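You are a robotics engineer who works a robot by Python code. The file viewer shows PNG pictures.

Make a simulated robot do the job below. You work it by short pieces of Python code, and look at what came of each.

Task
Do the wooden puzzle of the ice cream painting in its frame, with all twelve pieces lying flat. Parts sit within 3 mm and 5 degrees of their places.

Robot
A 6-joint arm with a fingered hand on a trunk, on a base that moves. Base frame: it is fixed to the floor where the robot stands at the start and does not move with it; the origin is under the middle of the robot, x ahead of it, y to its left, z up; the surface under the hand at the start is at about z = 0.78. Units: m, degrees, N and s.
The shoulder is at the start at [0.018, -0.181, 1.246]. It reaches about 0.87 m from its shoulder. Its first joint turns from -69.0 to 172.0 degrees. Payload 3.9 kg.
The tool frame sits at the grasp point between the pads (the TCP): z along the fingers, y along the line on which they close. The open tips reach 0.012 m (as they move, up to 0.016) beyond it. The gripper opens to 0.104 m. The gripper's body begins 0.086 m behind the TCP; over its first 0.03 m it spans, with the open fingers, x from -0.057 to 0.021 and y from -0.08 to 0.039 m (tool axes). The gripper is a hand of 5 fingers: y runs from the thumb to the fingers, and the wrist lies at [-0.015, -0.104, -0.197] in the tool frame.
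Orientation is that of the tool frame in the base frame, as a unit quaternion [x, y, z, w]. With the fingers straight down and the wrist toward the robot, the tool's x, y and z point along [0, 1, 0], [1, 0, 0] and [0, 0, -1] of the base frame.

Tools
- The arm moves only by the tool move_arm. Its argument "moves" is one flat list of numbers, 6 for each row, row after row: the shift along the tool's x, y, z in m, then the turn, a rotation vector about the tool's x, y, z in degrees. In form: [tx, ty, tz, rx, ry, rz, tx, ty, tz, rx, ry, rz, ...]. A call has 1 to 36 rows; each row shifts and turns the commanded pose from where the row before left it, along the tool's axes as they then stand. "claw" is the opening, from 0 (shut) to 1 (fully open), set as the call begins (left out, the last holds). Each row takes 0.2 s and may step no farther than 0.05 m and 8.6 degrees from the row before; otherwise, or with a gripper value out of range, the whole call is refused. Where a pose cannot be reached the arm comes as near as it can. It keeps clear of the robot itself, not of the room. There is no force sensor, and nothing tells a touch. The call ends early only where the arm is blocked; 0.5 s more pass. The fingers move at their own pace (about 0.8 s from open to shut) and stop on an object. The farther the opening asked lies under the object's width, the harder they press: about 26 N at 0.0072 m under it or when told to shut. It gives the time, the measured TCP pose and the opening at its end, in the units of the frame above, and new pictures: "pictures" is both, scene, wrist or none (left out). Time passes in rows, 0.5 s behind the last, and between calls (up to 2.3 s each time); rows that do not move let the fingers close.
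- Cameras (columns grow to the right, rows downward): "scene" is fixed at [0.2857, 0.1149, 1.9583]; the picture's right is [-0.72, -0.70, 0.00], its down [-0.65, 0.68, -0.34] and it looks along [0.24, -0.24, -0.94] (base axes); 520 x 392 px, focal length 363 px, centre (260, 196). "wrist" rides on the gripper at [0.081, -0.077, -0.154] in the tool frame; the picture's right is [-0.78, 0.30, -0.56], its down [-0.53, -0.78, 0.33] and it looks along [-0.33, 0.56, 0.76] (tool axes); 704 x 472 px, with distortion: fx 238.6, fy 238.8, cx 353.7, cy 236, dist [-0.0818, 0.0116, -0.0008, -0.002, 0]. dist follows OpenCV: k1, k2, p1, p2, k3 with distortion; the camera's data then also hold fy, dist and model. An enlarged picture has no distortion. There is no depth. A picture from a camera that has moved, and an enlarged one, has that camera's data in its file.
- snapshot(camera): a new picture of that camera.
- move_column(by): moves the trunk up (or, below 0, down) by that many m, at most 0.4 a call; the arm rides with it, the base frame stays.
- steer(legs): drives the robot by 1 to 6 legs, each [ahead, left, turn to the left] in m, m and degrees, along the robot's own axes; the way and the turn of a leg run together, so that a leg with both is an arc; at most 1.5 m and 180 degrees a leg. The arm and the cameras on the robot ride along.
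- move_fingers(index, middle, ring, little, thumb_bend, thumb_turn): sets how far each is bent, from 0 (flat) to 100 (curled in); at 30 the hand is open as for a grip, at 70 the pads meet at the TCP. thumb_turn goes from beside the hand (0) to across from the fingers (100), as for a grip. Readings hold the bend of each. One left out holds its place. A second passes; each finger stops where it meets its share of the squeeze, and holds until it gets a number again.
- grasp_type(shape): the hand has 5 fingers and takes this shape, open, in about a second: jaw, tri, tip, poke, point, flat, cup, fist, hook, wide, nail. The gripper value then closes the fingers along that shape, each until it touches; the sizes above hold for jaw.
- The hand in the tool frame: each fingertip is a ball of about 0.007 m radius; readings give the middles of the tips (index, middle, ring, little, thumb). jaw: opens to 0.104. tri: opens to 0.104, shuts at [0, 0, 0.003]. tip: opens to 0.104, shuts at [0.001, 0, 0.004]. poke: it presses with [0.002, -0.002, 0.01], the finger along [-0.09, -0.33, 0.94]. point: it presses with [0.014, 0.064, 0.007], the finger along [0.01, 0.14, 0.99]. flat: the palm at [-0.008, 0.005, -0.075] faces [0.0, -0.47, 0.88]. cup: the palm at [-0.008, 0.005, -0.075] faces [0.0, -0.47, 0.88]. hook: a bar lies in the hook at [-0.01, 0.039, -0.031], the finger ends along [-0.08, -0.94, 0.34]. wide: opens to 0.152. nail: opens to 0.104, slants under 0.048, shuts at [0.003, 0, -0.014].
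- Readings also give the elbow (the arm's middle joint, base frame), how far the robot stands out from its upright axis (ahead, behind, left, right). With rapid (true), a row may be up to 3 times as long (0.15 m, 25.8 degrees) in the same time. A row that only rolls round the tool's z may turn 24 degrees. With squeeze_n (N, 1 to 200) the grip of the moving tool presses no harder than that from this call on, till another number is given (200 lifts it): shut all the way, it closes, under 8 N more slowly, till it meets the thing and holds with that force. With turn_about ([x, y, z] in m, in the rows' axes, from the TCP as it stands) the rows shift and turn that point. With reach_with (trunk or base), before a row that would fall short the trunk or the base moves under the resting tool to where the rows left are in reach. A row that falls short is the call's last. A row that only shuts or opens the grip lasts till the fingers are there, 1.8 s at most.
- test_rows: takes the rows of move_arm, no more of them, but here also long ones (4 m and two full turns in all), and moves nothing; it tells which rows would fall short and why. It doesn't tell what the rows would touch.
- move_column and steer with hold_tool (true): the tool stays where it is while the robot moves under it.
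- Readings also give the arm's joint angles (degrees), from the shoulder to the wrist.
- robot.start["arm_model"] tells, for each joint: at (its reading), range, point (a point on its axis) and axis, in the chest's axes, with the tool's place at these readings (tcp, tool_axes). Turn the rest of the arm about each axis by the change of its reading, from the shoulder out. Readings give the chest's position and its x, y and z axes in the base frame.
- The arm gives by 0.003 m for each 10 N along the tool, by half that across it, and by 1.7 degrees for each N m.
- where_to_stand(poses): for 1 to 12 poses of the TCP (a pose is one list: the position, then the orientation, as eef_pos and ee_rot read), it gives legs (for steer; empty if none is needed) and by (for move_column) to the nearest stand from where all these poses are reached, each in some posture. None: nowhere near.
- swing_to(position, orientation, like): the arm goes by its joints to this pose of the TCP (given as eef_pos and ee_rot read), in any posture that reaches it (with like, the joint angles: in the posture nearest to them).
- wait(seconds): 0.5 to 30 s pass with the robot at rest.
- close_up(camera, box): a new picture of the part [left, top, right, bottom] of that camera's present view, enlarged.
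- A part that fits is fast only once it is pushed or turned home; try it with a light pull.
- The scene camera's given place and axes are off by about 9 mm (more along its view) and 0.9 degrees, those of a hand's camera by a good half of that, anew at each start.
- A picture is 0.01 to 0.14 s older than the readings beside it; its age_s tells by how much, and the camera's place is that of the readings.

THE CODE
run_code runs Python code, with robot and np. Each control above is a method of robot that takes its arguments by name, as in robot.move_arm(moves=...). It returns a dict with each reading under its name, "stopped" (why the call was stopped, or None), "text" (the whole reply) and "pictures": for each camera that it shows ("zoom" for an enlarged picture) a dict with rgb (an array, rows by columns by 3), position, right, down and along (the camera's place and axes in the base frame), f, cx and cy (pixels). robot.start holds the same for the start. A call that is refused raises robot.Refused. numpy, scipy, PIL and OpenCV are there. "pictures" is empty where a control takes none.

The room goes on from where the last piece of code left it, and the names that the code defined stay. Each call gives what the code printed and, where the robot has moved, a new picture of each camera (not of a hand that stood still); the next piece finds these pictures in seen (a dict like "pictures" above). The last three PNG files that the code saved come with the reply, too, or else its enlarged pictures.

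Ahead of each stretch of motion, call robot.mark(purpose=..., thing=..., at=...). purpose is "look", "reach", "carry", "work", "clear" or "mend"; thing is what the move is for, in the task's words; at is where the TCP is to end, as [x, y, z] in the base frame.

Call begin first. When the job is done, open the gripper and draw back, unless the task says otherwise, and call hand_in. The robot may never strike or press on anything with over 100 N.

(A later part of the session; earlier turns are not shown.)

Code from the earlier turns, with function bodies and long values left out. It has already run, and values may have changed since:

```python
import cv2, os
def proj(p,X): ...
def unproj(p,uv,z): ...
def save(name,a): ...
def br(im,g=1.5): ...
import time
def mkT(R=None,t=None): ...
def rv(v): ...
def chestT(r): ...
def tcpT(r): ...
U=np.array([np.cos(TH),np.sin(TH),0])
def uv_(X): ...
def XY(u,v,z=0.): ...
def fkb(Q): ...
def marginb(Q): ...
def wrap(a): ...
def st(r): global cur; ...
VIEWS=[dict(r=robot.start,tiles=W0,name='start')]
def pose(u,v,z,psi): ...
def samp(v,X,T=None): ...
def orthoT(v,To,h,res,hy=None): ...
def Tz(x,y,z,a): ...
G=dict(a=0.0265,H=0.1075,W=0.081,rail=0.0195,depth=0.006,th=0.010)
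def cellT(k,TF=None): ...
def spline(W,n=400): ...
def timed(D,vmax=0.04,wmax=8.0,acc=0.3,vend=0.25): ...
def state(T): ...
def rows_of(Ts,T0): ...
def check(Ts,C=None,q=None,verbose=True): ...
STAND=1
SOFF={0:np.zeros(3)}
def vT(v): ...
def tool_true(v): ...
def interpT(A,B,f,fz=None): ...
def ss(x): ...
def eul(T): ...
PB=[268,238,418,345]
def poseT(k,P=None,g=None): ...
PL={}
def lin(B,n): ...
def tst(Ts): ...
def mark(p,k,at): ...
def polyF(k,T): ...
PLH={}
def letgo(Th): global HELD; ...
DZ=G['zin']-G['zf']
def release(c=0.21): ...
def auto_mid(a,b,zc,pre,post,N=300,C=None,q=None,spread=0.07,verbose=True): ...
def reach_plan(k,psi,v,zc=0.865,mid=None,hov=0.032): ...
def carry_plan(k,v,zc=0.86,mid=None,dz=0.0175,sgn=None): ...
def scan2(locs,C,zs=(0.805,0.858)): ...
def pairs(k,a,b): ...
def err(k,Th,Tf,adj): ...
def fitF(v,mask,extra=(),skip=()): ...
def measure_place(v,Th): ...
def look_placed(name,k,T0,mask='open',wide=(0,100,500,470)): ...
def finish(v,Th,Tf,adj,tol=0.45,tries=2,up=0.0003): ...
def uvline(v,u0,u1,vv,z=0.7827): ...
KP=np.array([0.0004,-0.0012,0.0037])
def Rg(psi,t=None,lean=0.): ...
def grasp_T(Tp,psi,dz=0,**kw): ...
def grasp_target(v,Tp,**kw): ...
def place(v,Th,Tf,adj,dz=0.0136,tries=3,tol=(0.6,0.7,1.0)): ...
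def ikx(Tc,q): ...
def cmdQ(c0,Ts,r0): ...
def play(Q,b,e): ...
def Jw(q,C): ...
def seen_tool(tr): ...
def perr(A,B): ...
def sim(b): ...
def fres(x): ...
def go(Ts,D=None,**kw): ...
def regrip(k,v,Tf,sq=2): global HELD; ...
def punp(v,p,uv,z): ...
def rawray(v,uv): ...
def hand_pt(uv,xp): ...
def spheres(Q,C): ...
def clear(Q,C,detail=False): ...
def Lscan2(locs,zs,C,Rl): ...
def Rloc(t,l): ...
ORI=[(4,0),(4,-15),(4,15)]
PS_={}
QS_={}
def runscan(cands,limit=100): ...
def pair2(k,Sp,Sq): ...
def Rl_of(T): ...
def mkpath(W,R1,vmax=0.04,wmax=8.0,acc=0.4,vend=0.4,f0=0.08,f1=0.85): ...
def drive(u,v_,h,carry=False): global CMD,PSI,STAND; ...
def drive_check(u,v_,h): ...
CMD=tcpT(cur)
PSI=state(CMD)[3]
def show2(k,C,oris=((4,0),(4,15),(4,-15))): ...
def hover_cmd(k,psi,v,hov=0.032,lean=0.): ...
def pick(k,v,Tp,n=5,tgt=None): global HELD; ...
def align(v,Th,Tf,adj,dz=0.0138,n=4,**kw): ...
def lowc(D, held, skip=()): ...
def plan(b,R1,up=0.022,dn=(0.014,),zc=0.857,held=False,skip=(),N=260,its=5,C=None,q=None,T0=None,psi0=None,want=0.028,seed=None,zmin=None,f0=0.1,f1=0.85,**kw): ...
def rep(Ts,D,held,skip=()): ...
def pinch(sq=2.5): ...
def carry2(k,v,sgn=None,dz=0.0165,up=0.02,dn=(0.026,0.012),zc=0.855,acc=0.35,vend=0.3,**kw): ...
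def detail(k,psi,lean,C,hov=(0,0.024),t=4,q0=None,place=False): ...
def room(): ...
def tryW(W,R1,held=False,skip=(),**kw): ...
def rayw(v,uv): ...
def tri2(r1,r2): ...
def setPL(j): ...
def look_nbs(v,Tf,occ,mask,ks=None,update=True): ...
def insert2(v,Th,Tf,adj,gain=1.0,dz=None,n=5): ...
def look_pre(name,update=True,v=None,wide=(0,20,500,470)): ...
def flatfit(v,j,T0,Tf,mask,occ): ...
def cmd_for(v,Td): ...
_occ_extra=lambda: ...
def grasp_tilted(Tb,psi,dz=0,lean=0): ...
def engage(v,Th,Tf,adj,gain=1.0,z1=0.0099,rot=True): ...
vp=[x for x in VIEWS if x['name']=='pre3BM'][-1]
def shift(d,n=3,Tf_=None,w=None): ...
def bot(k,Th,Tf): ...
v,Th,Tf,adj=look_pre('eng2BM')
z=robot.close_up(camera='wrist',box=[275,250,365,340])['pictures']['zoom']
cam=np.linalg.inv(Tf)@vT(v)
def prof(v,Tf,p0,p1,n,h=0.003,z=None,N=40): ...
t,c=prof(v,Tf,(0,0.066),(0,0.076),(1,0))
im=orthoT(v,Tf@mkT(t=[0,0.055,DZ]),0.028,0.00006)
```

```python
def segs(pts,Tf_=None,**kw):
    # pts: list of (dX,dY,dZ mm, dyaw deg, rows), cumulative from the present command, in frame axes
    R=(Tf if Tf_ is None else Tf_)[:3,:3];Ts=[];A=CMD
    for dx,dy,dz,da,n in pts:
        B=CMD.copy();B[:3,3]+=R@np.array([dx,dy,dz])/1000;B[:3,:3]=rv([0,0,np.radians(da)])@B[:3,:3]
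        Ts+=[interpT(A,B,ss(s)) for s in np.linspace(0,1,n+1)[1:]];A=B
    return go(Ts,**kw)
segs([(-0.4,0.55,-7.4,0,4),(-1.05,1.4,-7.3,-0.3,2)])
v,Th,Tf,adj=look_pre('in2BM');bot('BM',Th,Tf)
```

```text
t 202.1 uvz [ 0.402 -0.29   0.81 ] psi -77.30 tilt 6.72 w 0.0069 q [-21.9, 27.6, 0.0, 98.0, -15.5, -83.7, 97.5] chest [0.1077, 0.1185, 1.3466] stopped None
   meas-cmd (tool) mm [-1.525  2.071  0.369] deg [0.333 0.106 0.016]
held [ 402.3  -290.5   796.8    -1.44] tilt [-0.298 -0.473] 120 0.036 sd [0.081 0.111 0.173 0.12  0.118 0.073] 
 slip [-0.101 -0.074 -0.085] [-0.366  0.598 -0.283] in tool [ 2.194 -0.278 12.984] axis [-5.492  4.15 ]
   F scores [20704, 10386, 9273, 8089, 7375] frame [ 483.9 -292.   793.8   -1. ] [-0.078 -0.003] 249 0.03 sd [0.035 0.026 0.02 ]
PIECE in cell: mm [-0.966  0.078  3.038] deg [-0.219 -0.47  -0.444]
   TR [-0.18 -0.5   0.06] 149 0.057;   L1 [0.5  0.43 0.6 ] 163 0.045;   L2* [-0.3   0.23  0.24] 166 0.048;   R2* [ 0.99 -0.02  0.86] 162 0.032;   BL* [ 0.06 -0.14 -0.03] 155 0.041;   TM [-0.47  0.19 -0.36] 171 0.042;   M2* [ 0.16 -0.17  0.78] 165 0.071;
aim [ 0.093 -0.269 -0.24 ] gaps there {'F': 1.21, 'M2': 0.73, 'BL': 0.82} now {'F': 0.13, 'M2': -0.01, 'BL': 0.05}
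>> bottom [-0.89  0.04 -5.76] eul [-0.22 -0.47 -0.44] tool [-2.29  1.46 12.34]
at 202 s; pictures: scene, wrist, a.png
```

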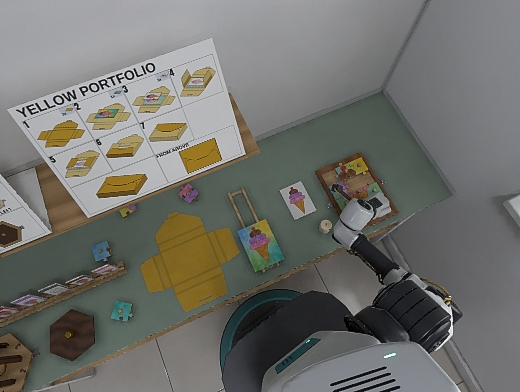

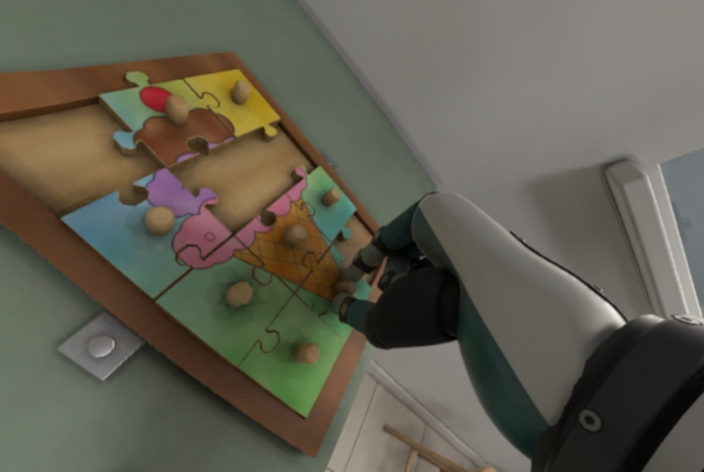

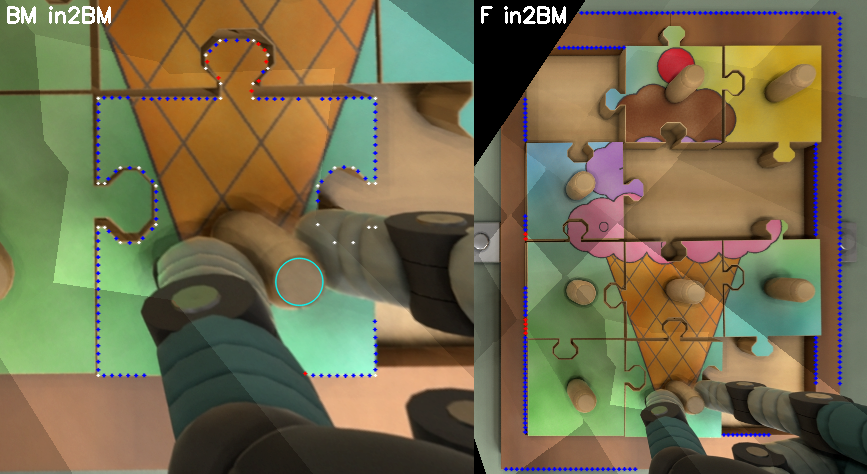

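```python
for j,e in {'M2':(0.16,-0.17,0.78),'BL':(0.06,-0.14,-0.03)}.items():PLH[j]=[(np.array(e),160)];setPL(j)
segs([(1.15,-0.15,0.25,0.35,2)]);v,Th,Tf,adj=look_pre('in3BM');bot('BM',Th,Tf)
e,tl,z=err('BM',Th,Tf,(0.0003,0,0))
if np.hypot(*e[:2])<0.6 and z<4.2:
    v=letgo(Th);print(PLH['BM']);room();save('b.png',v['tiles'][0]['rgb'])
```

```text
t 202.6 uvz [ 0.404 -0.289  0.811] psi -77.30 tilt 6.72 w 0.0069 q [-21.7, 27.5, 0.0, 98.0, -15.5, -83.9, 97.4] chest [0.1077, 0.1185, 1.3466] stopped None
   meas-cmd (tool) mm [-0.497  1.381 -0.336] deg [0.365 0.078 0.364]
held [ 404.4  -289.3   797.4    -1.16] tilt [-0.552 -0.309] 119 0.039 sd [0.077 0.107 0.168 0.121 0.117 0.073] 
 slip [-0.079 -0.051 -0.001] [-0.293  0.159  0.313] in tool [ 2.106 -0.248 12.996] axis [-5.27   3.905]
   F scores [19671, 15883, 10794, 8795, 8575] frame [ 484.8  -291.3   793.6    -0.99] [-0.009 -0.034] 274 0.038 sd [0.036 0.025 0.021]
PIECE in cell: mm [0.243 0.658 3.882] deg [-0.543 -0.275 -0.171]
   TR [-0.19 -0.48  0.03] 150 0.057;   L1 [0.6  0.51 0.55] 163 0.044;   L2* [-0.19  0.36  0.19] 164 0.058;   R2* [0.97 0.   0.81] 163 0.04;   BL* [ 0.19  0.24 -0.08] 155 0.023;   TM [-0.45  0.23 -0.41] 171 0.048;   M2* [0.22 0.16 0.38] 164 0.085;
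aim [ 0.053 -0.081 -0.078] gaps there {'F': 1.24, 'M2': 0.93, 'BL': 0.99} now {'F': 1.43, 'M2': 0.34, 'BL': 0.52}
>> bottom [ 0.29  0.57 -4.92] eul [-0.54 -0.28 -0.17] tool [-1.    2.09 13.19]
at 203 s; pictures: scene, wrist, a.png
```

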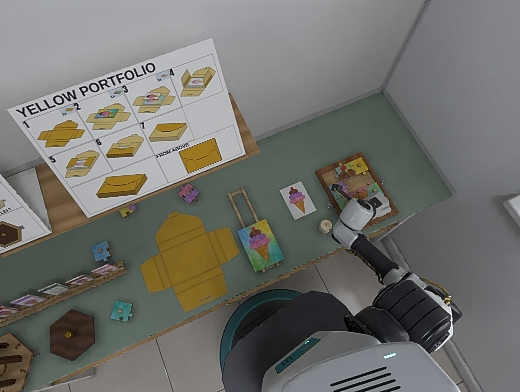

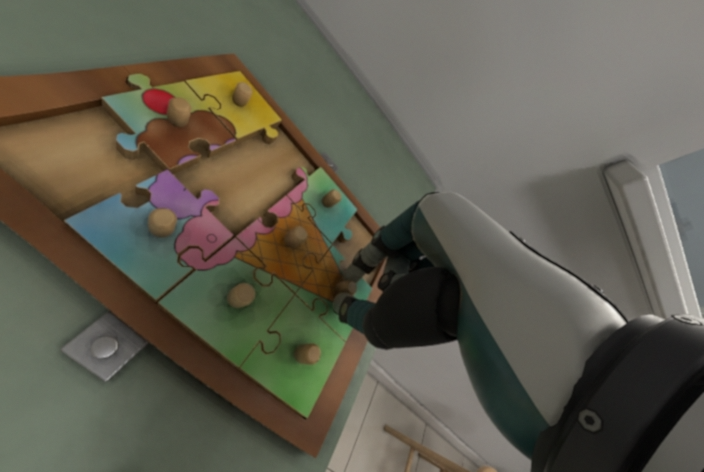

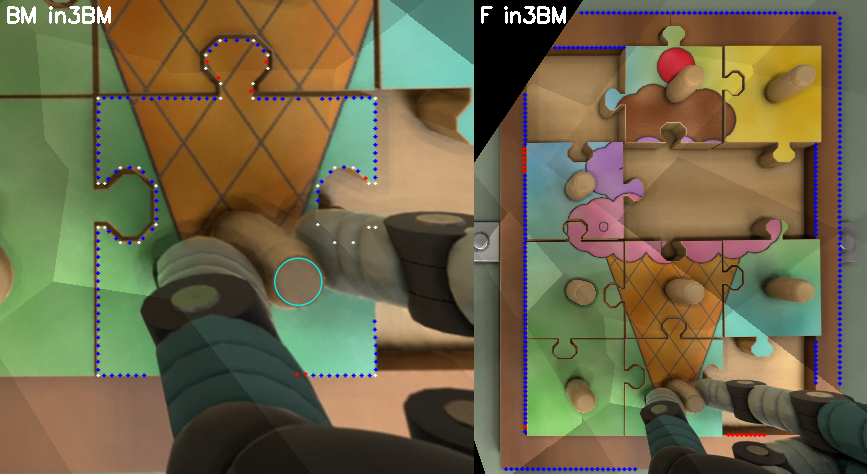

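```python
segs([(0.1,-0.85,-0.2,0,2)]);v,Th,Tf,adj=look_pre('in4BM');bot('BM',Th,Tf)
e,tl,z=err('BM',Th,Tf,(0.0003,-0.0001,0))
if np.hypot(*e[:2])<0.7 and z<4.2:
    v=letgo(Th);print(PLH['BM']);Tf=fitF(v,'open')[0];N=look_nbs(v,Tf,[(j,Tf@PL[j]) for j in PL],'open');room();save('b.png',v['tiles'][0]['rgb'])
```

```text
t 203.2 uvz [ 0.404 -0.29   0.81 ] psi -77.31 tilt 6.65 w 0.0069 q [-21.6, 27.7, 0.0, 97.7, -15.3, -83.7, 97.4] chest [0.1076, 0.1186, 1.3466] stopped None
   meas-cmd (tool) mm [-0.588  1.19   0.765] deg [0.479 0.07  0.358]
held [ 403.8  -289.4   798.5    -0.92] tilt [ 0.106 -0.491] 120 0.044 sd [0.08  0.11  0.17  0.123 0.117 0.075] 
 slip [0.067 0.163 0.067] [ 0.503 -0.243  0.255] in tool [ 2.203 -0.385 12.91 ] axis [-5.621  4.335]
   F scores [20446, 11904, 8899, 7054, 6095] frame [ 484.   -290.2   795.2    -0.96] [ 0.143 -0.031] 274 0.037 sd [0.036 0.023 0.021]
PIECE in cell: mm [ 0.514 -0.513  3.314] deg [-0.037 -0.46   0.049]
   TR [-0.19 -0.47  0.03] 148 0.057;   L1 [0.61 0.54 0.54] 163 0.047;   L2* [-0.18  0.4   0.18] 164 0.056;   R2* [0.96 0.02 0.81] 162 0.047;   BL* [ 0.2   0.29 -0.07] 153 0.017;   TM [-0.44  0.25 -0.4 ] 169 0.054;   M2* [0.27 0.15 0.29] 164 0.088;
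aim [ 0.084 -0.017 -0.07 ] gaps there {'F': 1.27, 'M2': 0.94, 'BL': 0.98} now {'F': 1.79, 'M2': 0.54, 'BL': 0.32}
>> bottom [ 0.58 -0.52 -5.49] eul [-0.04 -0.46  0.05] tool [-0.78  0.76 12.56]
t 204.4 uvz [ 0.404 -0.29   0.81 ] psi -77.30 tilt 6.72 w 0.0204 q [-21.6, 27.7, 0.0, 97.8, -15.3, -83.7, 97.4] chest [0.1076, 0.1186, 1.3466] stopped None
   F scores [17482, 9141, 6793, 6205, 4897] free fit [ 0.55  -0.345  3.079] [-0.234 -0.063 -0.553] 0.054 | flat fit [ 0.654 -0.213] -0.55 0.059 114
[(array([ 0.654, -0.213, -0.555]), 114)]
   F scores [19050, 9479, 7406, 6522, 5149]    TR* [-0.09 -0.46  0.06] 87 0.033;   L1* [0.67 0.5  0.54] 163 0.049;   L2* [-0.12  0.35  0.16] 165 0.043;   R2* [0.98 0.04 0.81] 161 0.063;   BL* [0.27 0.2  0.02] 139 0.015;   TM* [-0.38  0.24 -0.35] 124 0.053;   M2* [0.49 0.08 0.13] 164 0.075;   BM* [ 0.65 -0.22 -0.54] 114 0.062;
TL [ 0.32  0.25 -0.19] {'F': 0.81, 'L1': 0.48, 'TM': 0.62}
M1 [ 0.13  0.29 -0.38] {'F': 43.91, 'TM': 0.54, 'L1': 0.46, 'M2': 0.61}
R1 [ 0.46 -0.02  0.08] {'F': 1.16, 'TR': 0.39, 'R2': 0.25}
BR [ 0.51 -0.34 -0.08] {'F': 0.84, 'R2': 0.74, 'BM': 0.95}
at 204 s; pictures: scene, wrist, a.png, b.png
```

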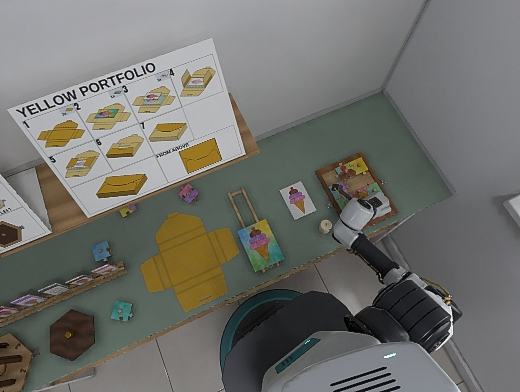

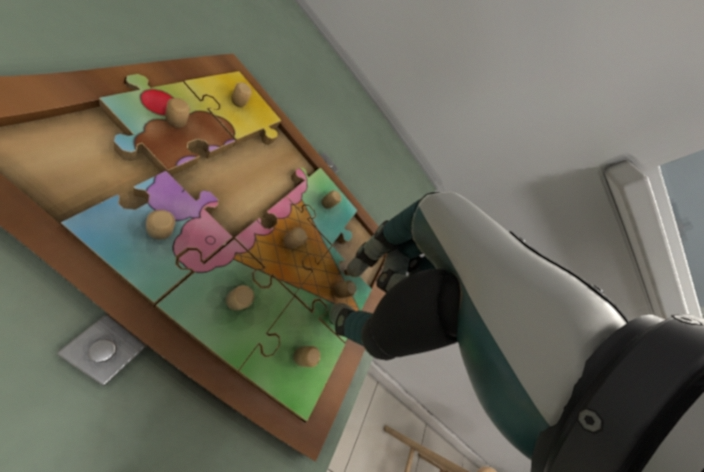

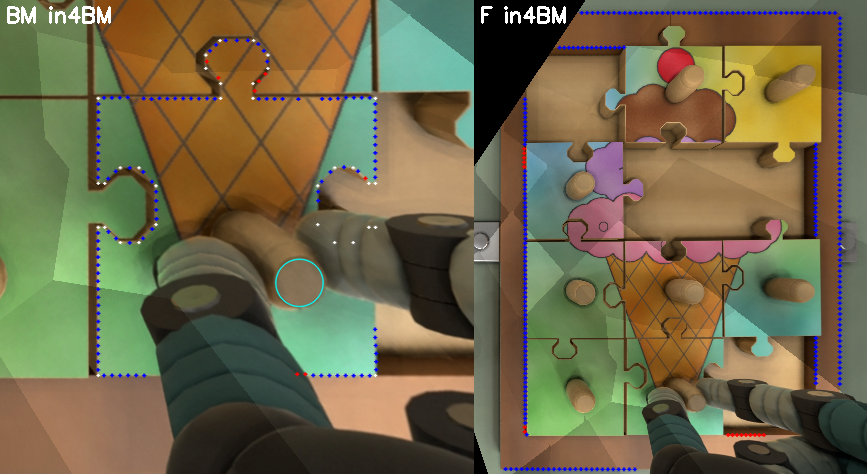

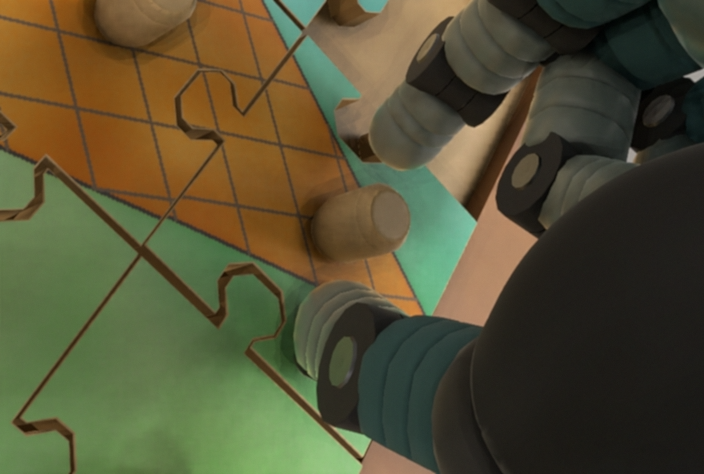

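```python
print(len(PS_),sorted(set(S[0] for S in PS_)),sorted(set(S[1] for S in PS_)),sorted(set(S[2] for S in PS_)),sorted(set(S[3] for S in PS_)),ORI)
SS=list(PS_);R_={}
for k in ('BR','TL','M1','R1'):
    out=[]
    for Sp in SS:
        if not any((k,o) in PS_[Sp] and PS_[Sp][(k,o)].max()>0.6 for o in ORI):continue
        for Sq in SS:
            if Sq[3]!=Sp[3]:continue
            b_=pair2(k,Sp,Sq)
            if b_[0]>0.6:out.append((b_[0],abs(Sp[1]-Sq[1])+abs(Sp[2]-Sq[2])*0.004,Sp,Sq,b_[1:]))
    R_[k]=out;print(k,len(out))
    for dz in sorted(set(S[3] for S in SS)):
        for thr in (0.7,0.85,1.0):
            c=sorted([x for x in out if x[0]>=thr and x[2][3]==dz],key=lambda x:(x[1],-x[0]))[:1]
            for x in c:print('  ',thr,x[0],round(x[1],2),x[2:])
```

```text
132 [0.09] [0.1, 0.17, 0.24, 0.31, 0.38, 0.45, 0.52, 0.59, 0.66, 0.73, 0.8] [-21, -10, 0, 12] [-0.05, 0.03, 0.1] [(4, 0), (4, -15), (4, 15)]
BR 355
   0.7 0.79 0.22 ((0.09, 0.52, 0, 0.03), (0.09, 0.38, -21, 0.03), ((50, -95), 15))
   0.85 0.91 0.25 ((0.09, 0.59, -10, 0.03), (0.09, 0.38, -21, 0.03), ((40, -105), 15))
   1.0 1.03 0.28 ((0.09, 0.66, -21, 0.03), (0.09, 0.38, -21, 0.03), ((40, -105), 15))
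   0.7 0.95 0.16 ((0.09, 0.45, 12, 0.1), (0.09, 0.38, -10, 0.1), ((50, -95), 15))
   0.85 0.95 0.16 ((0.09, 0.45, 12, 0.1), (0.09, 0.38, -10, 0.1), ((50, -95), 15))
   1.0 1.01 0.18 ((0.09, 0.52, 0, 0.1), (0.09, 0.38, -10, 0.1), ((50, -95), 15))
TL 737
   0.7 0.7 0.2 ((0.09, 0.38, 12, -0.05), (0.09, 0.31, -21, -0.05), ((40, 40), 0))
   0.85 1.08 0.27 ((0.09, 0.38, 12, -0.05), (0.09, 0.24, -21, -0.05), ((60, 60), 0))
   1.0 1.08 0.27 ((0.09, 0.38, 12, -0.05), (0.09, 0.24, -21, -0.05), ((60, 60), 0))
   0.7 0.7 0.19 ((0.09, 0.52, 12, 0.03), (0.09, 0.38, 0, 0.03), ((-70, -69), -15))
   0.85 0.98 0.23 ((0.09, 0.52, 12, 0.03), (0.09, 0.38, -10, 0.03), ((-60, -59), -15))
   1.0 1.07 0.3 ((0.09, 0.38, 12, 0.03), (0.09, 0.17, -10, 0.03), ((60, 60), 0))
   0.7 0.7 0.19 ((0.09, 0.38, 12, 0.1), (0.09, 0.24, 0, 0.1), ((40, 40), 0))
   0.85 0.95 0.26 ((0.09, 0.59, 12, 0.1), (0.09, 0.38, 0, 0.1), ((-60, -59), -15))
   1.0 1.08 0.33 ((0.09, 0.38, 12, 0.1), (0.09, 0.1, 0, 0.1), ((60, 60), 0))
M1 376
   0.7 0.84 0.09 ((0.09, 0.1, 12, -0.05), (0.09, 0.1, -10, -0.05), ((-50, 102), 0))
   0.85 1.08 0.2 ((0.09, 0.17, 12, -0.05), (0.09, 0.1, -21, -0.05), ((-50, 102), -15))
   1.0 1.08 0.2 ((0.09, 0.17, 12, -0.05), (0.09, 0.1, -21, -0.05), ((-50, 102), -15))
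   0.7 0.82 0.05 ((0.09, 0.1, 12, 0.03), (0.09, 0.1, 0, 0.03), ((-30, 122), 0))
   0.85 0.87 0.16 ((0.09, 0.24, 12, 0.03), (0.09, 0.17, -10, 0.03), ((-70, 82), 0))
   1.0 1.04 0.16 ((0.09, 0.17, 12, 0.03), (0.09, 0.1, -10, 0.03), ((-50, 102), 0))
   0.7 0.81 0.0 ((0.09, 0.1, 12, 0.1), (0.09, 0.1, 12, 0.1), ((0, 152), 0))
   0.85 0.88 0.19 ((0.09, 0.24, 12, 0.1), (0.09, 0.1, 0, 0.1), ((-50, 102), 0))
   1.0 1.08 0.37 ((0.09, 0.38, 12, 0.1), (0.09, 0.1, -10, 0.1), ((-70, 82), 0))
R1 22
   0.7 0.72 0.4 ((0.09, 0.45, 12, 0.03), (0.09, 0.1, 0, 0.03), ((-50, 119), 0))
at 204 s; pictures: none, as the robot has not moved
```

```python
def dcost(a,b): return 0 if a==b else (0.15*(a[1:3]!=b[1:3])+abs(a[1]-b[1])+abs(a[2]-b[2])*0.004+0.12*(a[3]!=b[3]))
import itertools
OPT={}
for k in R_:
    out=[]
    for Sp,Sq in set((x[2],x[3]) for x in R_[k]):
        for o in ORI:
            if (k,o) in PS_[Sp] and (k,o) in QS_[Sq]:
                s,y=pairs(k,PS_[Sp][(k,o)],QS_[Sq][(k,o)])
                if s>0.68:out.append((dcost(Sp,Sq)+0.25*(o[1]!=0)+3*max(0,1.05-s)**2*2,s,Sp,Sq,y,o[1]))
    OPT[k]=out
for order in (('BR','TL','M1','R1'),('TL','BR','M1','R1'),('TL','M1','BR','R1')):
    front={(0.09,0.17,-10,0.1):(0,[])}
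    for k in order:
        new={}
        for c,s,Sp,Sq,y,l in OPT[k]:
            b_=min(((f[0]+dcost(S,Sp),f[1]) for S,f in front.items()),key=lambda x:x[0])
            if Sq not in new or b_[0]+c<new[Sq][0]:new[Sq]=(b_[0]+c,b_[1]+[(k,s,Sp[1:],Sq[1:],y,l)])
        front=new
    b_=min(front.values(),key=lambda x:x[0]);print(round(b_[0],2));[print('   ',x) for x in b_[1]]
```

```text
4.0
    ('BR', 1.05, (0.45, 12, 0.1), (0.38, -21, 0.1), (80, -65), 0)
    ('TL', 1.08, (0.38, 12, 0.1), (0.1, 0, 0.1), (60, 60), 0)
    ('M1', 0.81, (0.1, 12, 0.1), (0.1, 12, 0.1), (0, 152), 0)
    ('R1', 0.72, (0.45, 12, 0.03), (0.1, 0, 0.03), (-50, 119), 0)
4.16
    ('TL', 0.97, (0.38, 12, 0.1), (0.17, 0, 0.1), (60, 60), 0)
    ('BR', 1.05, (0.52, 12, 0.1), (0.38, -10, 0.1), (60, -85), 0)
    ('M1', 1.09, (0.38, -10, 0.03), (0.1, -10, 0.03), (-60, 92), 0)
    ('R1', 0.72, (0.45, 12, 0.03), (0.1, 0, 0.03), (-50, 119), 0)
4.0
    ('TL', 1.08, (0.38, 12, 0.1), (0.1, 0, 0.1), (60, 60), 0)
    ('M1', 0.81, (0.1, 12, 0.1), (0.1, 12, 0.1), (0, 152), 0)
    ('BR', 1.05, (0.45, 12, 0.1), (0.38, -21, 0.1), (80, -65), 0)
    ('R1', 0.72, (0.45, 12, 0.03), (0.1, 0, 0.03), (-50, 119), 0)
at 204 s; pictures: none, as the robot has not moved
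```

```python
print({k:x for k,x in cur.items() if k not in('pictures','text','fingertips')})
def baseT():
    x,y,hd=cur['robot x, y, heading'];return Tz(x,y,0,hd)
def before(Td,u,v_,h): return baseT()@np.linalg.inv(Tz(*XY(u,v_)[:2],0,h))@Td
for S in ((0.085,0.45,12),(0.08,0.47,12),(0.08,0.49,10)):
    Cn=Tz(*XY(*S[:2])[:2],0,S[2])@np.linalg.inv(baseT())@chestT(cur);print(S)
    for psi in (60,70,80,90):detail('BR',psi,0,Cn,hov=(0,0.06),q0=np.array([20,-5,0,80,20,-70,-30.]))
for S in ((0.085,0.38,-21),(0.085,0.33,-21),(0.085,0.30,-15),(0.085,0.26,-8)):
    Cn=Tz(*XY(*S[:2])[:2],0,S[2])@np.linalg.inv(baseT())@chestT(cur);print(S)
    for psi in (-85,-75,-65):detail('BR',psi,0,Cn,hov=(0,0.045),q0=np.array([-20,40,0,70,0,-60,90.]),place=True)
```

```text
{'stopped': None, 'time': 204.4, 'eef_pos': [0.273, -0.4158, 0.8102], 'ee_rot': [0.996, -0.074, -0.047, 0.035], 'gripper_width': 0.0204, 'shape': 'tip', 'bend': [60.0, 93.0, 95.0, 96.0, 62.0, 100.0], 'joint angles': [-21.6, 27.7, 0.0, 97.8, -15.3, -83.7, 97.4], 'elbow': [0.0063, -0.1975, 1.0654], "joints allow a turn about the tool's z of": [60.0, -90.0], 'trunk travel left (down, up)': [-0.451, 0.007], 'robot x, y, heading': [0.1397, 0.1169, -11.4], 'stands out': [0.284, 0.303, 0.284, 0.539], 'chest position': [0.1076, 0.1186, 1.3466], 'chest axes': [[0.9815, -0.1914, 0.0004], [0.1914, 0.9815, 0.0032], [-0.001, -0.0031, 1.0]]}
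(0.085, 0.45, 12)
BR 60 0 ok m8 s0.092 {} | ok m5 s0.086 {} [-10. -18.   0. 115.   5. -70. -36.]
BR 70 0 ok m12 s0.092 {} | ok m9 s0.084 {} [ -8. -14.   0. 115.  13. -75. -42.]
BR 80 0 ok m15 s0.092 {} | ok m13 s0.083 {} [ -6. -10.   0. 114.  21. -80. -48.]
BR 90 0 ok m18 s0.093 {} | ok m17 s0.084 {} [ -3.  -6.   0. 112.  28. -86. -55.]
(0.08, 0.47, 12)
BR 60 0 ok m12 s0.091 {} | ok m9 s0.084 {} [-11. -14.   0. 117.   8. -70. -34.]
BR 70 0 ok m16 s0.091 {} | ok m14 s0.082 {} [-10.  -9.   0. 117.  17. -75. -40.]
BR 80 0 ok m19 s0.091 {} | ok m18 s0.082 {} [ -7.  -5.   0. 116.  25. -80. -47.]
BR 90 0 ok m22 s0.092 {} | ok m21 s0.082 {} [ -5.  -2.   0. 114.  32. -85. -53.]
(0.08, 0.49, 10)
BR 60 0 ok m13 s0.091 {} | ok m11 s0.083 {} [-12. -12.   0. 118.  11. -71. -35.]
BR 70 0 ok m17 s0.090 {} | ok m16 s0.081 {} [-10.  -7.   0. 118.  19. -76. -41.]
BR 80 0 ok m20 s0.090 {} | ok m20 s0.080 {} [ -8.  -3.   0. 116.  27. -81. -48.]
BR 90 0 ok m23 s0.091 {} | ok m23 s0.081 {} [ -5.  -0.   0. 114.  34. -86. -54.]
(0.085, 0.38, -21)
BR -85 0 ok m38 s0.050 {} | ok m54 s0.063 {} [  4.  47.   0.  56.   7. -56.  80.]
BR -75 0 ok m43 s0.055 {} | ok m57 s0.064 {} [ -1.  49.   0.  59.  12. -49.  74.]
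BR -65 0 ok m45 s0.051 {} | ok m59 s0.058 {} [ -6.  52.   0.  61.  17. -42.  66.]
(0.085, 0.33, -21)
BR -85 0 ok m56 s0.077 {} | ok m51 s0.075 {} [ -4.  46.   0.  70.   5. -64.  87.]
BR -75 0 ok m59 s0.078 {} | ok m56 s0.074 {} [-10.  49.   0.  73.   8. -56.  83.]
BR -65 0 ok m59 s0.068 {} | ok m52 s0.068 {} [-14.  52.   0.  74.  12. -48.  77.]
(0.085, 0.3, -15)
BR -85 0 ok m52 s0.079 {} | ok m43 s0.061 {} [-23.  55.   0.  81.  12. -66. 104.]
BR -75 0 ok m47 s0.078 {} | ok m37 s0.057 {} [-29.  58.   0.  83.  12. -56. 103.]
BR -65 0 ok m42 s0.068 {} | ok m30 s0.050 {} [-36.  62.   0.  83.  11. -46. 102.]
(0.085, 0.26, -8)
BR -85 0 ok m33 s0.069 {} | ok m17 s0.028 {} [-49.  69.   0.  93.  20. -63. 132.]
BR -75 0 ok m28 s0.068 {} | NO m2 s0.001 {} [-64.  80.   0.  94.  15. -50. 145.]
BR -65 0 ok m23 s0.062 {} | NO m-2 s0.001 {} [-68.  81.   0.  92.   5. -42. 146.]
at 204 s; pictures: none, as the robot has not moved
```

```python
z=robot.close_up(camera='scene',box=[0,230,260,392])['pictures']['zoom'];save('a.png',br(z['rgb'],1.6))
im=br(seen['scene']['rgb'],1.5) if 'scene' in seen else None
p=robot.snapshot(camera='scene')['pictures']['scene'];im=cv2.resize(br(p['rgb'],1.5),None,fx=2,fy=2,interpolation=cv2.INTER_CUBIC)
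for (u0,v0) in ((0.085,0.52),(0.088,0.159)):
    for zz,rr,col in((0.2,0.284,(255,0,0)),):
        P=np.array([proj(p,XY(u0+rr*np.cos(t),v0+rr*np.sin(t),zz)) for t in np.linspace(0,6.28,60)]);cv2.polylines(im,[(P*2).astype(np.int32)],True,col,1)
save('b.png',im)
```

```text
at 204 s; pictures: a.png, b.png
```

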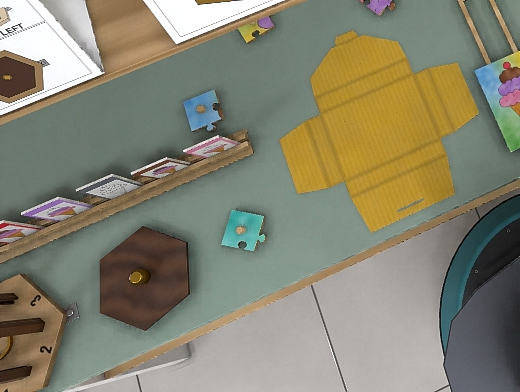

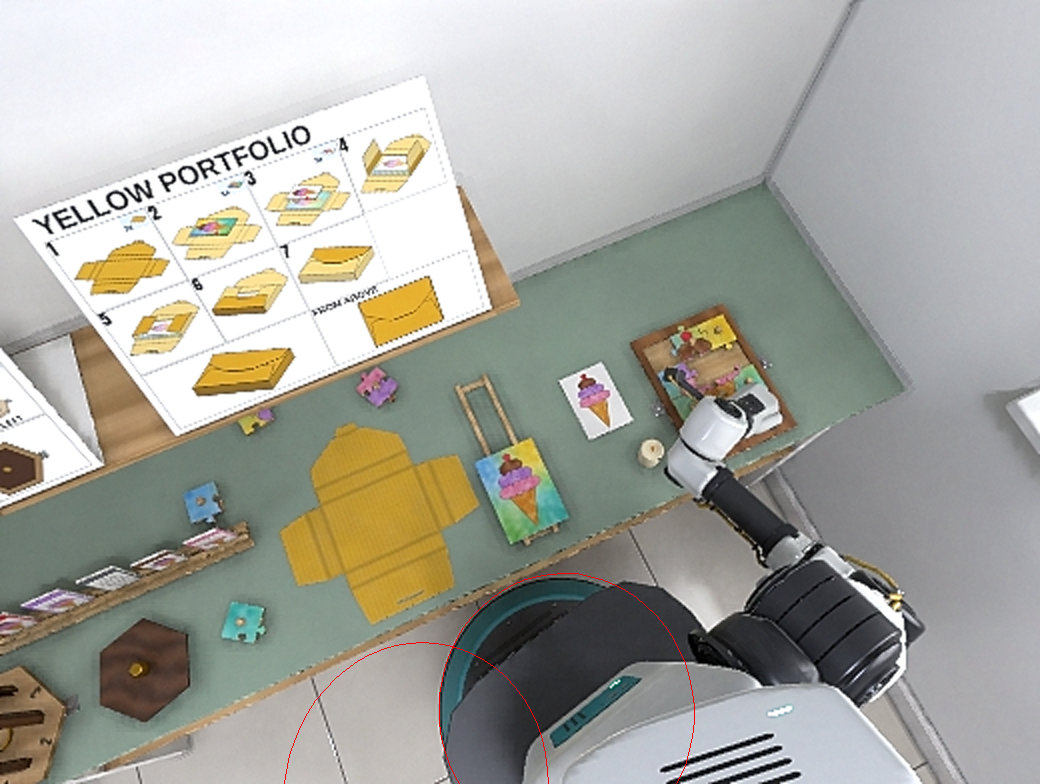

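```python
print(uv_(unproj(p,(95,372),0.0)))
S=(0.08,0.47,12)
Td=before(grasp_T(poseT('BR'),70,0.05),*S);b=state(Td);print(b)
W=plan(b,Rloc(4,0),up=0.034,dn=(0.002,),zc=0.865,its=6,zmin=0.852)
Ts,D=mkpath(W,Rloc(4,0),acc=0.35,vend=0.8);rep(Ts,D,False);tst(Ts)
```

```text
[0.379 1.027 0.   ]
[ 0.474  0.105  0.855 46.6  ]
plan cost 2.11 margin 14.2 clear 0.045 sig 0.076 low 0.025 len 19.3
n 22 ik True margin 14.2 sig 0.076 maxstep 8.8 {'table': 0.053, 'candle': 0.045} qend [-10.  -9.   0. 115.  17. -73. -41.]
{'M2': 0.013, 'BL': 0.011, 'BM': -0.015, 'frame': 0.001}
[[  0.404  -0.289   0.823 -76.859]
 [  0.415  -0.267   0.857 -68.163]
 [  0.432  -0.232   0.866 -54.576]
 [  0.448  -0.195   0.87  -41.085]
 [  0.461  -0.154   0.873 -27.917]
 [  0.47   -0.109   0.873 -15.117]
 [  0.476  -0.063   0.873  -2.468]
 [  0.478  -0.016   0.871  10.251]
 [  0.478   0.029   0.867  23.154]
 [  0.476   0.072   0.862  36.236]
 [  0.474   0.101   0.857  45.134]]
would fall short: row 16, 17, 18, 19, 20, 21, 22 (row 16: the arm would meet the robot's body; short by 0.004 m and 1.0 degrees; another posture of the arm reaches the last pose; with reach_with the robot looks for a place from which the rows are in reach)
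fingertips at the last pose, as now bent (base frame): [[0.496, -0.065, 0.852], [0.477, -0.084, 0.902], [0.48, -0.1, 0.91], [0.484, -0.111, 0.916], [0.462, -0.081, 0.85]]
at 204 s; pictures: scene, wrist
```

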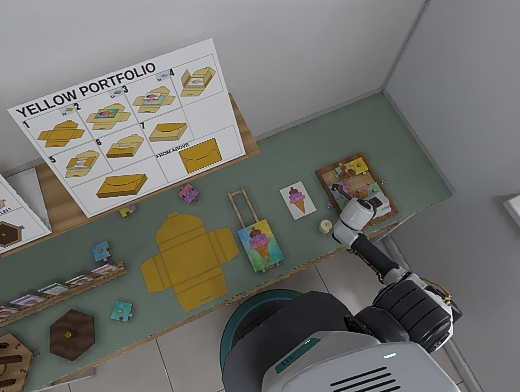

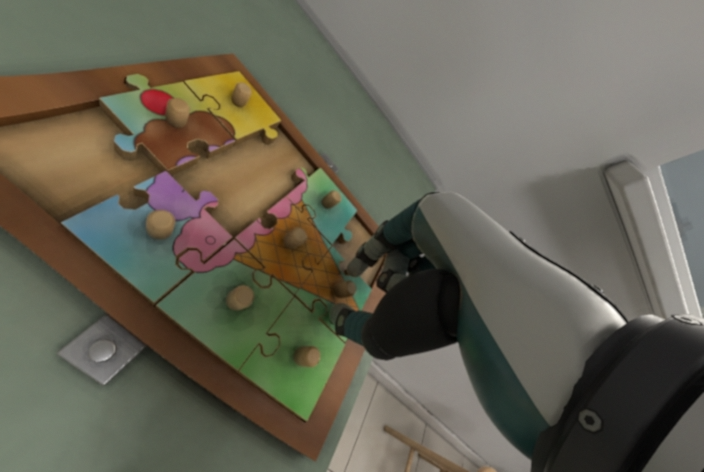

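```python
Q=check(Ts,verbose=False);R__,t__,P__,AX__=fkb(Q)
for i in range(12,20):print(i,Q[i].round(0),P__[i,3].round(3),P__[i,4].round(3))
import re
data=[]
a=state(CMD);a[3]=PSI
for (u_,v_,ps) in [(0.45,0.1,20),(0.45,0.12,60),(0.45,0.15,90),(0.5,0.2,60),(0.55,0.2,60),(0.6,0.25,50),(0.65,0.3,40),(0.55,0.2,0),(0.65,0.3,0),(0.42,0.1,-20),(0.6,0.3,90),(0.7,0.25,-30)]:
    W=[a+[0,0,0.06,0],(u_,-0.2,0.86,ps*0.5-20),(u_,v_-0.2,0.86,ps),(u_,v_,0.86,ps)]
    Dd=timed(spline([a]+W),vmax=0.03,wmax=12,acc=5,vend=1)[:36];T_=[pose(*d)@mkT(Rloc(4,0)) for d in Dd]
    t=robot.test_rows(moves=rows_of(T_,CMD))['text'].split('\n')[0];Qq=check(T_,verbose=False);Pp=fkb(Qq)[2]
    m=re.search(r'\(row (\d+): ([^;]*)',t)
    if m:i=int(m.group(1));print((u_,v_,ps),m.group(2),Dd[i-1].round(2),Qq[i].round(0),Pp[i-1,3].round(3),Pp[i,3].round(3));data.append((Qq[i-1],Qq[i],m.group(2)))
    else:print((u_,v_,ps),'ok',Qq[-1].round(0),Pp[-1,3].round(3))
```

```text
12 [-22.  10.   0. 119. -10. -60.  27.] [-0.053 -0.239 -0.312] [ 0.047 -0.235 -0.329]
13 [-21.   8.   0. 120.  -6. -60.  19.] [-0.049 -0.223 -0.315] [ 0.052 -0.22  -0.33 ]
14 [-20.   5.   0. 120.  -3. -60.  10.] [-0.044 -0.209 -0.319] [ 0.057 -0.207 -0.33 ]
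15 [-18.   3.   0. 121.   1. -61.   1.] [-0.037 -0.195 -0.321] [ 0.064 -0.194 -0.33 ]
16 [-17.   1.   0. 120.   5. -63.  -7.] [-0.03  -0.182 -0.323] [ 0.071 -0.181 -0.33 ]
17 [-16.  -2.   0. 120.   8. -64. -15.] [-0.022 -0.169 -0.325] [ 0.079 -0.17  -0.33 ]
18 [-14.  -4.   0. 119.  11. -67. -23.] [-0.013 -0.157 -0.326] [ 0.088 -0.159 -0.33 ]
19 [-13.  -6.   0. 118.  14. -69. -30.] [-0.004 -0.145 -0.326] [ 0.098 -0.147 -0.329]
(0.45, 0.1, 20) the arm would meet the robot's body [ 0.45  0.01  0.86 18.82] [-22.  -1.   0. 123.   6. -60. -11.] [-0.066 -0.217 -0.311] [-0.056 -0.172 -0.317]
(0.45, 0.12, 60) the arm would meet the robot's body [ 0.45  0.09  0.86 59.83] [-11.  -2.   0. 119.  29. -80. -49.] [-0.004 -0.212 -0.326] [ 0.005 -0.169 -0.329]
(0.45, 0.15, 90) the arm would meet the robot's body [ 0.45  0.12  0.86 89.76] [ -0.  -2.   0. 109.  38. -98. -70.] [ 0.058 -0.204 -0.329] [ 0.066 -0.166 -0.329]
(0.5, 0.2, 60) the arm would meet the robot's body [ 0.5   0.11  0.86 58.2 ] [ -2.  -5.   0. 110.  26. -80. -48.] [ 0.046 -0.187 -0.33 ] [ 0.056 -0.152 -0.329]
(0.55, 0.2, 60) the arm would meet the robot's body [ 0.55  0.14  0.86 59.28] [  7.  -7.   0.  99.  24. -79. -49.] [ 0.104 -0.164 -0.324] [ 0.111 -0.136 -0.32 ]
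(0.6, 0.25, 50) the arm would meet the robot's body [ 0.6   0.16  0.86 48.44] [ 14. -11.   0.  89.  15. -70. -40.] [ 0.138 -0.141 -0.313] [ 0.145 -0.118 -0.308]
(0.65, 0.3, 40) the arm would meet the robot's body [ 0.65  0.15  0.86 36.17] [ 19. -10.   0.  79.   8. -62. -28.] [ 0.168 -0.138 -0.302] [ 0.175 -0.12  -0.296]
(0.55, 0.2, 0) the arm would meet the robot's body [ 0.55 -0.    0.86 -5.14] [ -6.  -4.   0. 105. -15. -60.  16.] [ 0.03  -0.185 -0.33 ] [ 0.037 -0.156 -0.33 ]
(0.65, 0.3, 0) the arm would meet the robot's body [ 0.65  0.07  0.86 -5.46] [ 13. -11.   0.  82. -24. -56.  20.] [ 0.136 -0.136 -0.313] [ 0.142 -0.117 -0.308]
(0.42, 0.1, -20) the arm would meet the robot's body [  0.42  -0.05   0.86 -21.5 ] [-27.  -8.   0. 120. -28. -57.  33.] [-0.093 -0.176 -0.303] [-0.084 -0.131 -0.303]
(0.6, 0.3, 90) the arm would meet the robot's body [ 0.6   0.27  0.86 89.77] [ 33. -15.   0.  60.  27. -82. -74.] [ 0.231 -0.108 -0.261] [ 0.239 -0.092 -0.25 ]
(0.7, 0.25, -30) the arm would meet the robot's body [  0.7    0.08   0.86 -31.01] [ 27. -12.   0.  57. -46. -59.  59.] [ 0.207 -0.122 -0.28 ] [ 0.213 -0.107 -0.273]
at 204 s; pictures: scene, wrist
```

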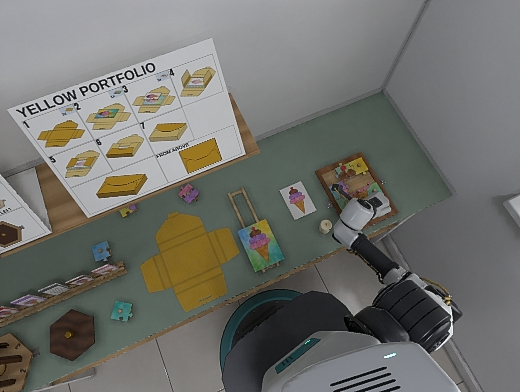

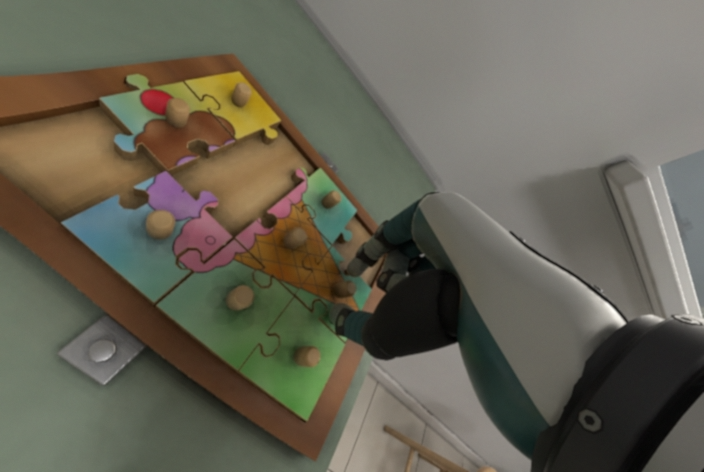

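```python
_marginb=marginb
def marginb(Q):
    lim=np.interp(Q[:,0],[-30,-17,0,7,14,27,35,60],[3.5,2.5,1,-4,-8,-10,-12,-15]);return np.minimum(_marginb(Q),(Q[:,1]-lim)*2+3)
rem=['BR','TL','M1','R1'];PS_={};QS_={};ORI=[(4,0),(4,-15),(4,15)]
cands=[(0.085,v_,h,dz) for dz in (0.1,0.03) for v_ in (0.05,0.1,0.17,0.24,0.31,0.38,0.45,0.52,0.59,0.66) for h in (-21,-10,0,12,24)]
t0=time.time();runscan(cands,limit=100);print(len(PS_),len(cands),time.time()-t0)
```

```text
100 100 21.872941493988037
at 204 s; pictures: none, as the robot has not moved
```

```python
def chain(orders,start,thr=0.62):
    SS=list(PS_);OPT={}
    for k in orders[0]:
        out=[]
        for o in ORI:
            A=[S for S in SS if (k,o) in PS_[S] and PS_[S][(k,o)].max()>thr];Bq=[S for S in SS if (k,o) in QS_[S] and QS_[S][(k,o)].max()>thr]
            for Sp in A:
                for Sq in Bq:
                    s,y=pairs(k,PS_[Sp][(k,o)],QS_[Sq][(k,o)])
                    if s>thr:out.append((dcost(Sp,Sq)+0.25*(o[1]!=0)+6*max(0,1.05-s)**2,s,Sp,Sq,y,o[1]))
        OPT[k]=out;print(k,len(out),max([x[1] for x in out]+[0]))
    for order in orders:
        front={start:(0,[])}
        for k in order:
            new={};cache={}
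            for c,s,Sp,Sq,y,l in OPT[k]:
                if Sp not in cache:cache[Sp]=min(((f[0]+dcost(S,Sp),f[1]) for S,f in front.items()),key=lambda x:x[0])
                b_=cache[Sp]
                if Sq not in new or b_[0]+c<new[Sq][0]:new[Sq]=(b_[0]+c,b_[1]+[(k,s,Sp[1:],Sq[1:],y,l)])
            front=new
        b_=min(front.values(),key=lambda x:x[0]);print(round(b_[0],2));[print('   ',x) for x in b_[1]]
    return OPT
OPT=chain((('BR','TL','M1','R1'),('TL','BR','M1','R1'),('TL','M1','BR','R1')),(0.085,0.17,-10,0.1))
```

```text
BR 1101 1.77
TL 2075 1.42
M1 2656 1.4
R1 198 0.86
3.77
    ('BR', 0.94, (0.45, 24, 0.1), (0.38, -21, 0.1), (90, -55), 0)
    ('TL', 1.08, (0.38, 12, 0.1), (0.1, 0, 0.1), (60, 60), 0)
    ('M1', 0.93, (0.1, 12, 0.1), (0.05, 12, 0.1), (-10, 142), 0)
    ('R1', 0.84, (0.38, 24, 0.03), (0.05, 0, 0.03), (-50, 119), 0)
3.89
    ('TL', 0.98, (0.38, 12, 0.1), (0.17, 0, 0.1), (60, 60), 0)
    ('BR', 0.98, (0.52, 24, 0.1), (0.38, -10, 0.1), (70, -75), 0)
    ('M1', 1.11, (0.38, -10, 0.03), (0.1, -10, 0.03), (-60, 92), 0)
    ('R1', 0.84, (0.38, 24, 0.03), (0.05, 0, 0.03), (-50, 119), 0)
3.77
    ('TL', 1.08, (0.38, 12, 0.1), (0.1, 0, 0.1), (60, 60), 0)
    ('M1', 0.93, (0.1, 12, 0.1), (0.05, 12, 0.1), (-10, 142), 0)
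    ('BR', 0.94, (0.45, 24, 0.1), (0.38, -21, 0.1), (90, -55), 0)
    ('R1', 0.84, (0.38, 24, 0.03), (0.05, 0, 0.03), (-50, 119), 0)
at 204 s; pictures: none, as the robot has not moved
```

```python
def chest_to(S): return Tz(*XY(*S[:2])[:2],0,S[2])@np.linalg.inv(baseT())@chestT(cur)
for S in ((0.08,0.55,12),(0.08,0.58,5),(0.08,0.52,20)):
    print(S)
    for psi in (65,75,85):detail('BR',psi,0,chest_to(S),hov=(0,0.05),q0=np.array([-10,5,0,110,20,-70,-30.]))
S=(0.08,0.56,10)
Td=before(grasp_T(poseT('BR'),75,0.05),*S);b=state(Td);print(b)
W=plan(b,Rloc(4,0),up=0.034,dn=(0.002,),zc=0.865,its=6,zmin=0.852)
Ts,D=mkpath(W,Rloc(4,0),acc=0.35,vend=0.8);rep(Ts,D,False);tst(Ts+[before(grasp_T(poseT('BR'),75,0.0),*S)])
```

```text
(0.08, 0.55, 12)
BR 65 0 ok m8 s0.084 {} | ok m11 s0.076 {} [-20.   7.   0. 122.  26. -66. -30.]
BR 75 0 ok m17 s0.082 {} | ok m20 s0.074 {} [-18.  11.   0. 121.  35. -69. -37.]
BR 85 0 ok m23 s0.083 {} | ok m24 s0.074 {} [-15.  15.   0. 120.  43. -73. -45.]
(0.08, 0.58, 5)
BR 65 0 ok m8 s0.084 {} | ok m9 s0.076 {} [-17.   6.   0. 121.  30. -70. -37.]
BR 75 0 ok m15 s0.084 {} | ok m18 s0.076 {} [-15.  10.   0. 119.  38. -74. -44.]
BR 85 0 ok m20 s0.085 {} | ok m24 s0.077 {} [-12.  13.   0. 117.  45. -79. -51.]
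(0.08, 0.52, 20)
BR 65 0 ok m11 s0.084 {} | ok m14 s0.076 {} [-23.   8.   0. 124.  22. -61. -21.]
BR 75 0 ok m20 s0.081 {} | ok m21 s0.073 {} [-22.  14.   0. 123.  32. -63. -29.]
BR 85 0 ok m28 s0.079 {} | ok m22 s0.072 {} [-20.  19.   0. 122.  41. -66. -37.]
[ 0.443  0.035  0.855 53.6  ]
plan cost 2.11 margin 20.5 clear 0.044 sig 0.074 low 0.024 len 19.1
n 22 ik True margin 20.5 sig 0.074 maxstep 8.9 {'table': 0.053, 'candle': 0.044} qend [-17.  11.   0. 121.  36. -71. -39.]
{'M2': 0.014, 'BL': 0.012, 'BM': -0.015, 'frame': 0.001}
[[  0.404  -0.289   0.823 -76.863]
 [  0.414  -0.271   0.856 -67.98 ]
 [  0.43   -0.241   0.864 -53.93 ]
 [  0.443  -0.208   0.868 -39.983]
 [  0.453  -0.172   0.871 -26.329]
 [  0.458  -0.132   0.872 -12.877]
 [  0.46   -0.093   0.873   0.64 ]
 [  0.46   -0.055   0.871  14.351]
 [  0.457  -0.02    0.868  28.302]
 [  0.45    0.012   0.862  42.452]
 [  0.444   0.032   0.857  52.026]]
every row is in reach
at 204 s; pictures: scene, wrist
```

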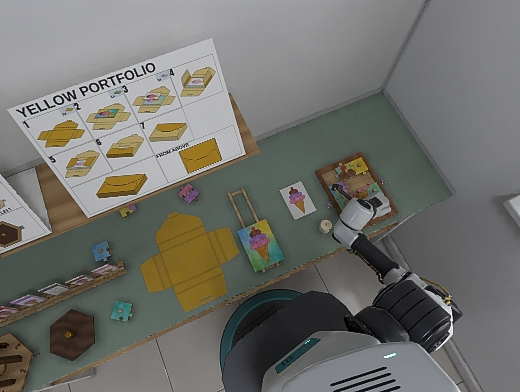

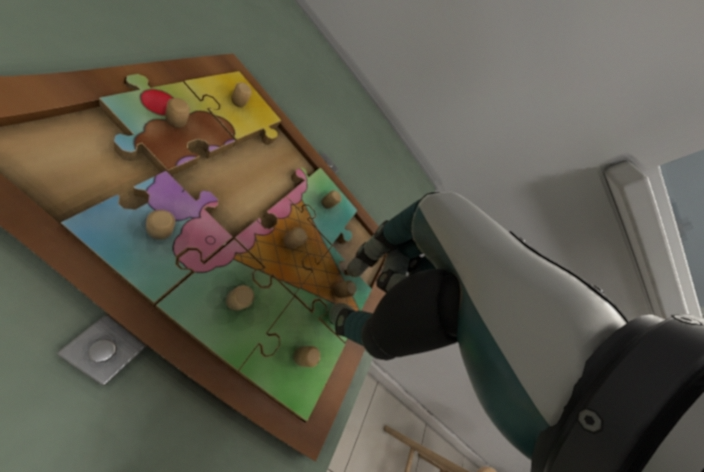

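```python
def legs_via(Ss):
    x,y,hd=cur['robot x, y, heading'];legs=[]
    for u,v_,h in Ss:
        d=XY(u,v_)[:2]-[x,y];a=np.radians(hd);dh=np.radians(wrap(h-hd));d=np.array([[np.cos(a),np.sin(a)],[-np.sin(a),np.cos(a)]])@d
        if abs(dh)>1e-3:d=np.linalg.solve(np.array([[np.sin(dh),-(1-np.cos(dh))],[1-np.cos(dh),np.sin(dh)]])/dh,d)
        legs.append([round(float(d[0]),4),round(float(d[1]),4),round(float(np.degrees(dh)),2)]);x,y=XY(u,v_)[:2];hd=h
    return legs
def drive_check2(Ss,held=False,T=None,q=None):
    B=baseT();Cc=np.linalg.inv(B)@chestT(cur);Tt=np.linalg.inv(B)@(CMD if T is None else T);out={};q=np.array(cur['joint angles'] if q is None else q)[None];P=[]
    for l in legs_via(Ss):
        for s in np.linspace(0,1,21):
            th=np.radians(l[2])*s;Vm=np.eye(2) if abs(th)<1e-6 else np.array([[np.sin(th),-(1-np.cos(th))],[1-np.cos(th),np.sin(th)]])/th
            Bs=B@Tz(*(Vm@np.array(l[:2])*s),0,l[2]*s);P.append(state(Bs@Tt))
            for k,d in clear(q,Bs@Cc,True).items():out[k]=min(out.get(k,9),float(d[0]))
            out['base_u']=max(out.get('base_u',0),float(Bs[:3,3]@U))
        B=Bs
    P=np.array(P);lc={k:round(float(x.min()),3) for k,x in lowc(P,held).items() if x.min()<0.04}
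    print('drive',legs_via(Ss),{k:round(d,3) for k,d in out.items() if d<0.11},'low',lc,'tool u range',P[:,0].min().round(3),P[:,0].max().round(3),'ends',P[-1]);return out
def drive2(Ss):
    global CMD,PSI,STAND
    B0=baseT();E0=np.linalg.inv(tcpT(cur))@CMD;r=st(robot.steer(legs=legs_via(Ss)));C1=r['robot x, y, heading'];print(C1,'u,v',uv_(C1[:2]))
    Cp=baseT()@np.linalg.inv(B0)@CMD;E=np.linalg.inv(Cp)@tcpT(r);print('   meas-cmd',E[:3,3]*1000,eul(E))
    CMD=tcpT(r);PSI+=wrap(state(CMD)[3]-PSI);STAND+=1;SOFF[STAND]=np.zeros(3);return r
Ss=[(0.08,0.36,-0.7),S]
Td=before(grasp_T(poseT('BR'),75,0.058),*S);b=state(Td);W[-1]=b;W[-2]=b+[0,0,0.001,0]
Ts,D=mkpath(W,Rloc(4,0),acc=0.35,vend=0.8);Q=check(Ts);o=drive_check2(Ss,T=Ts[-1],q=Q[-1])
if tst(Ts) and o['base_u']<0.092:
    mark('reach','BR',grasp_T(poseT('BR'),75)[:3,3]);go(Ts,D);save('b.png',robot.snapshot(camera='wrist')['pictures']['wrist']['rgb'])
```

```text
n 22 ik True margin 20.2 sig 0.072 maxstep 8.9 {'table': 0.053, 'candle': 0.044} qend [-17.  12.   0. 122.  36. -72. -38.]
drive [[0.0436, 0.1965, 10.7], [0.0867, 0.1806, 10.7]] {'table': 0.103, 'cards': 0.08, 'lid': 0.098, 'base_u': 0.09} low {'easel': 0.033, 'lid': 0.033} tool u range 0.443 0.459 ends [ 0.455  0.574  0.863 75.   ]
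every row is in reach
t 209.1 uvz [0.444 0.033 0.863] psi 53.55 tilt 3.85 w 0.0199 q [-17.5, 11.7, 0.0, 123.1, 36.0, -72.1, -37.7] chest [0.1104, 0.1208, 1.3463] stopped None
   meas-cmd (tool) mm [-2.012 -0.658 -0.459] deg [0.156 0.142 0.046]
at 209 s; pictures: scene, wrist, b.png
```

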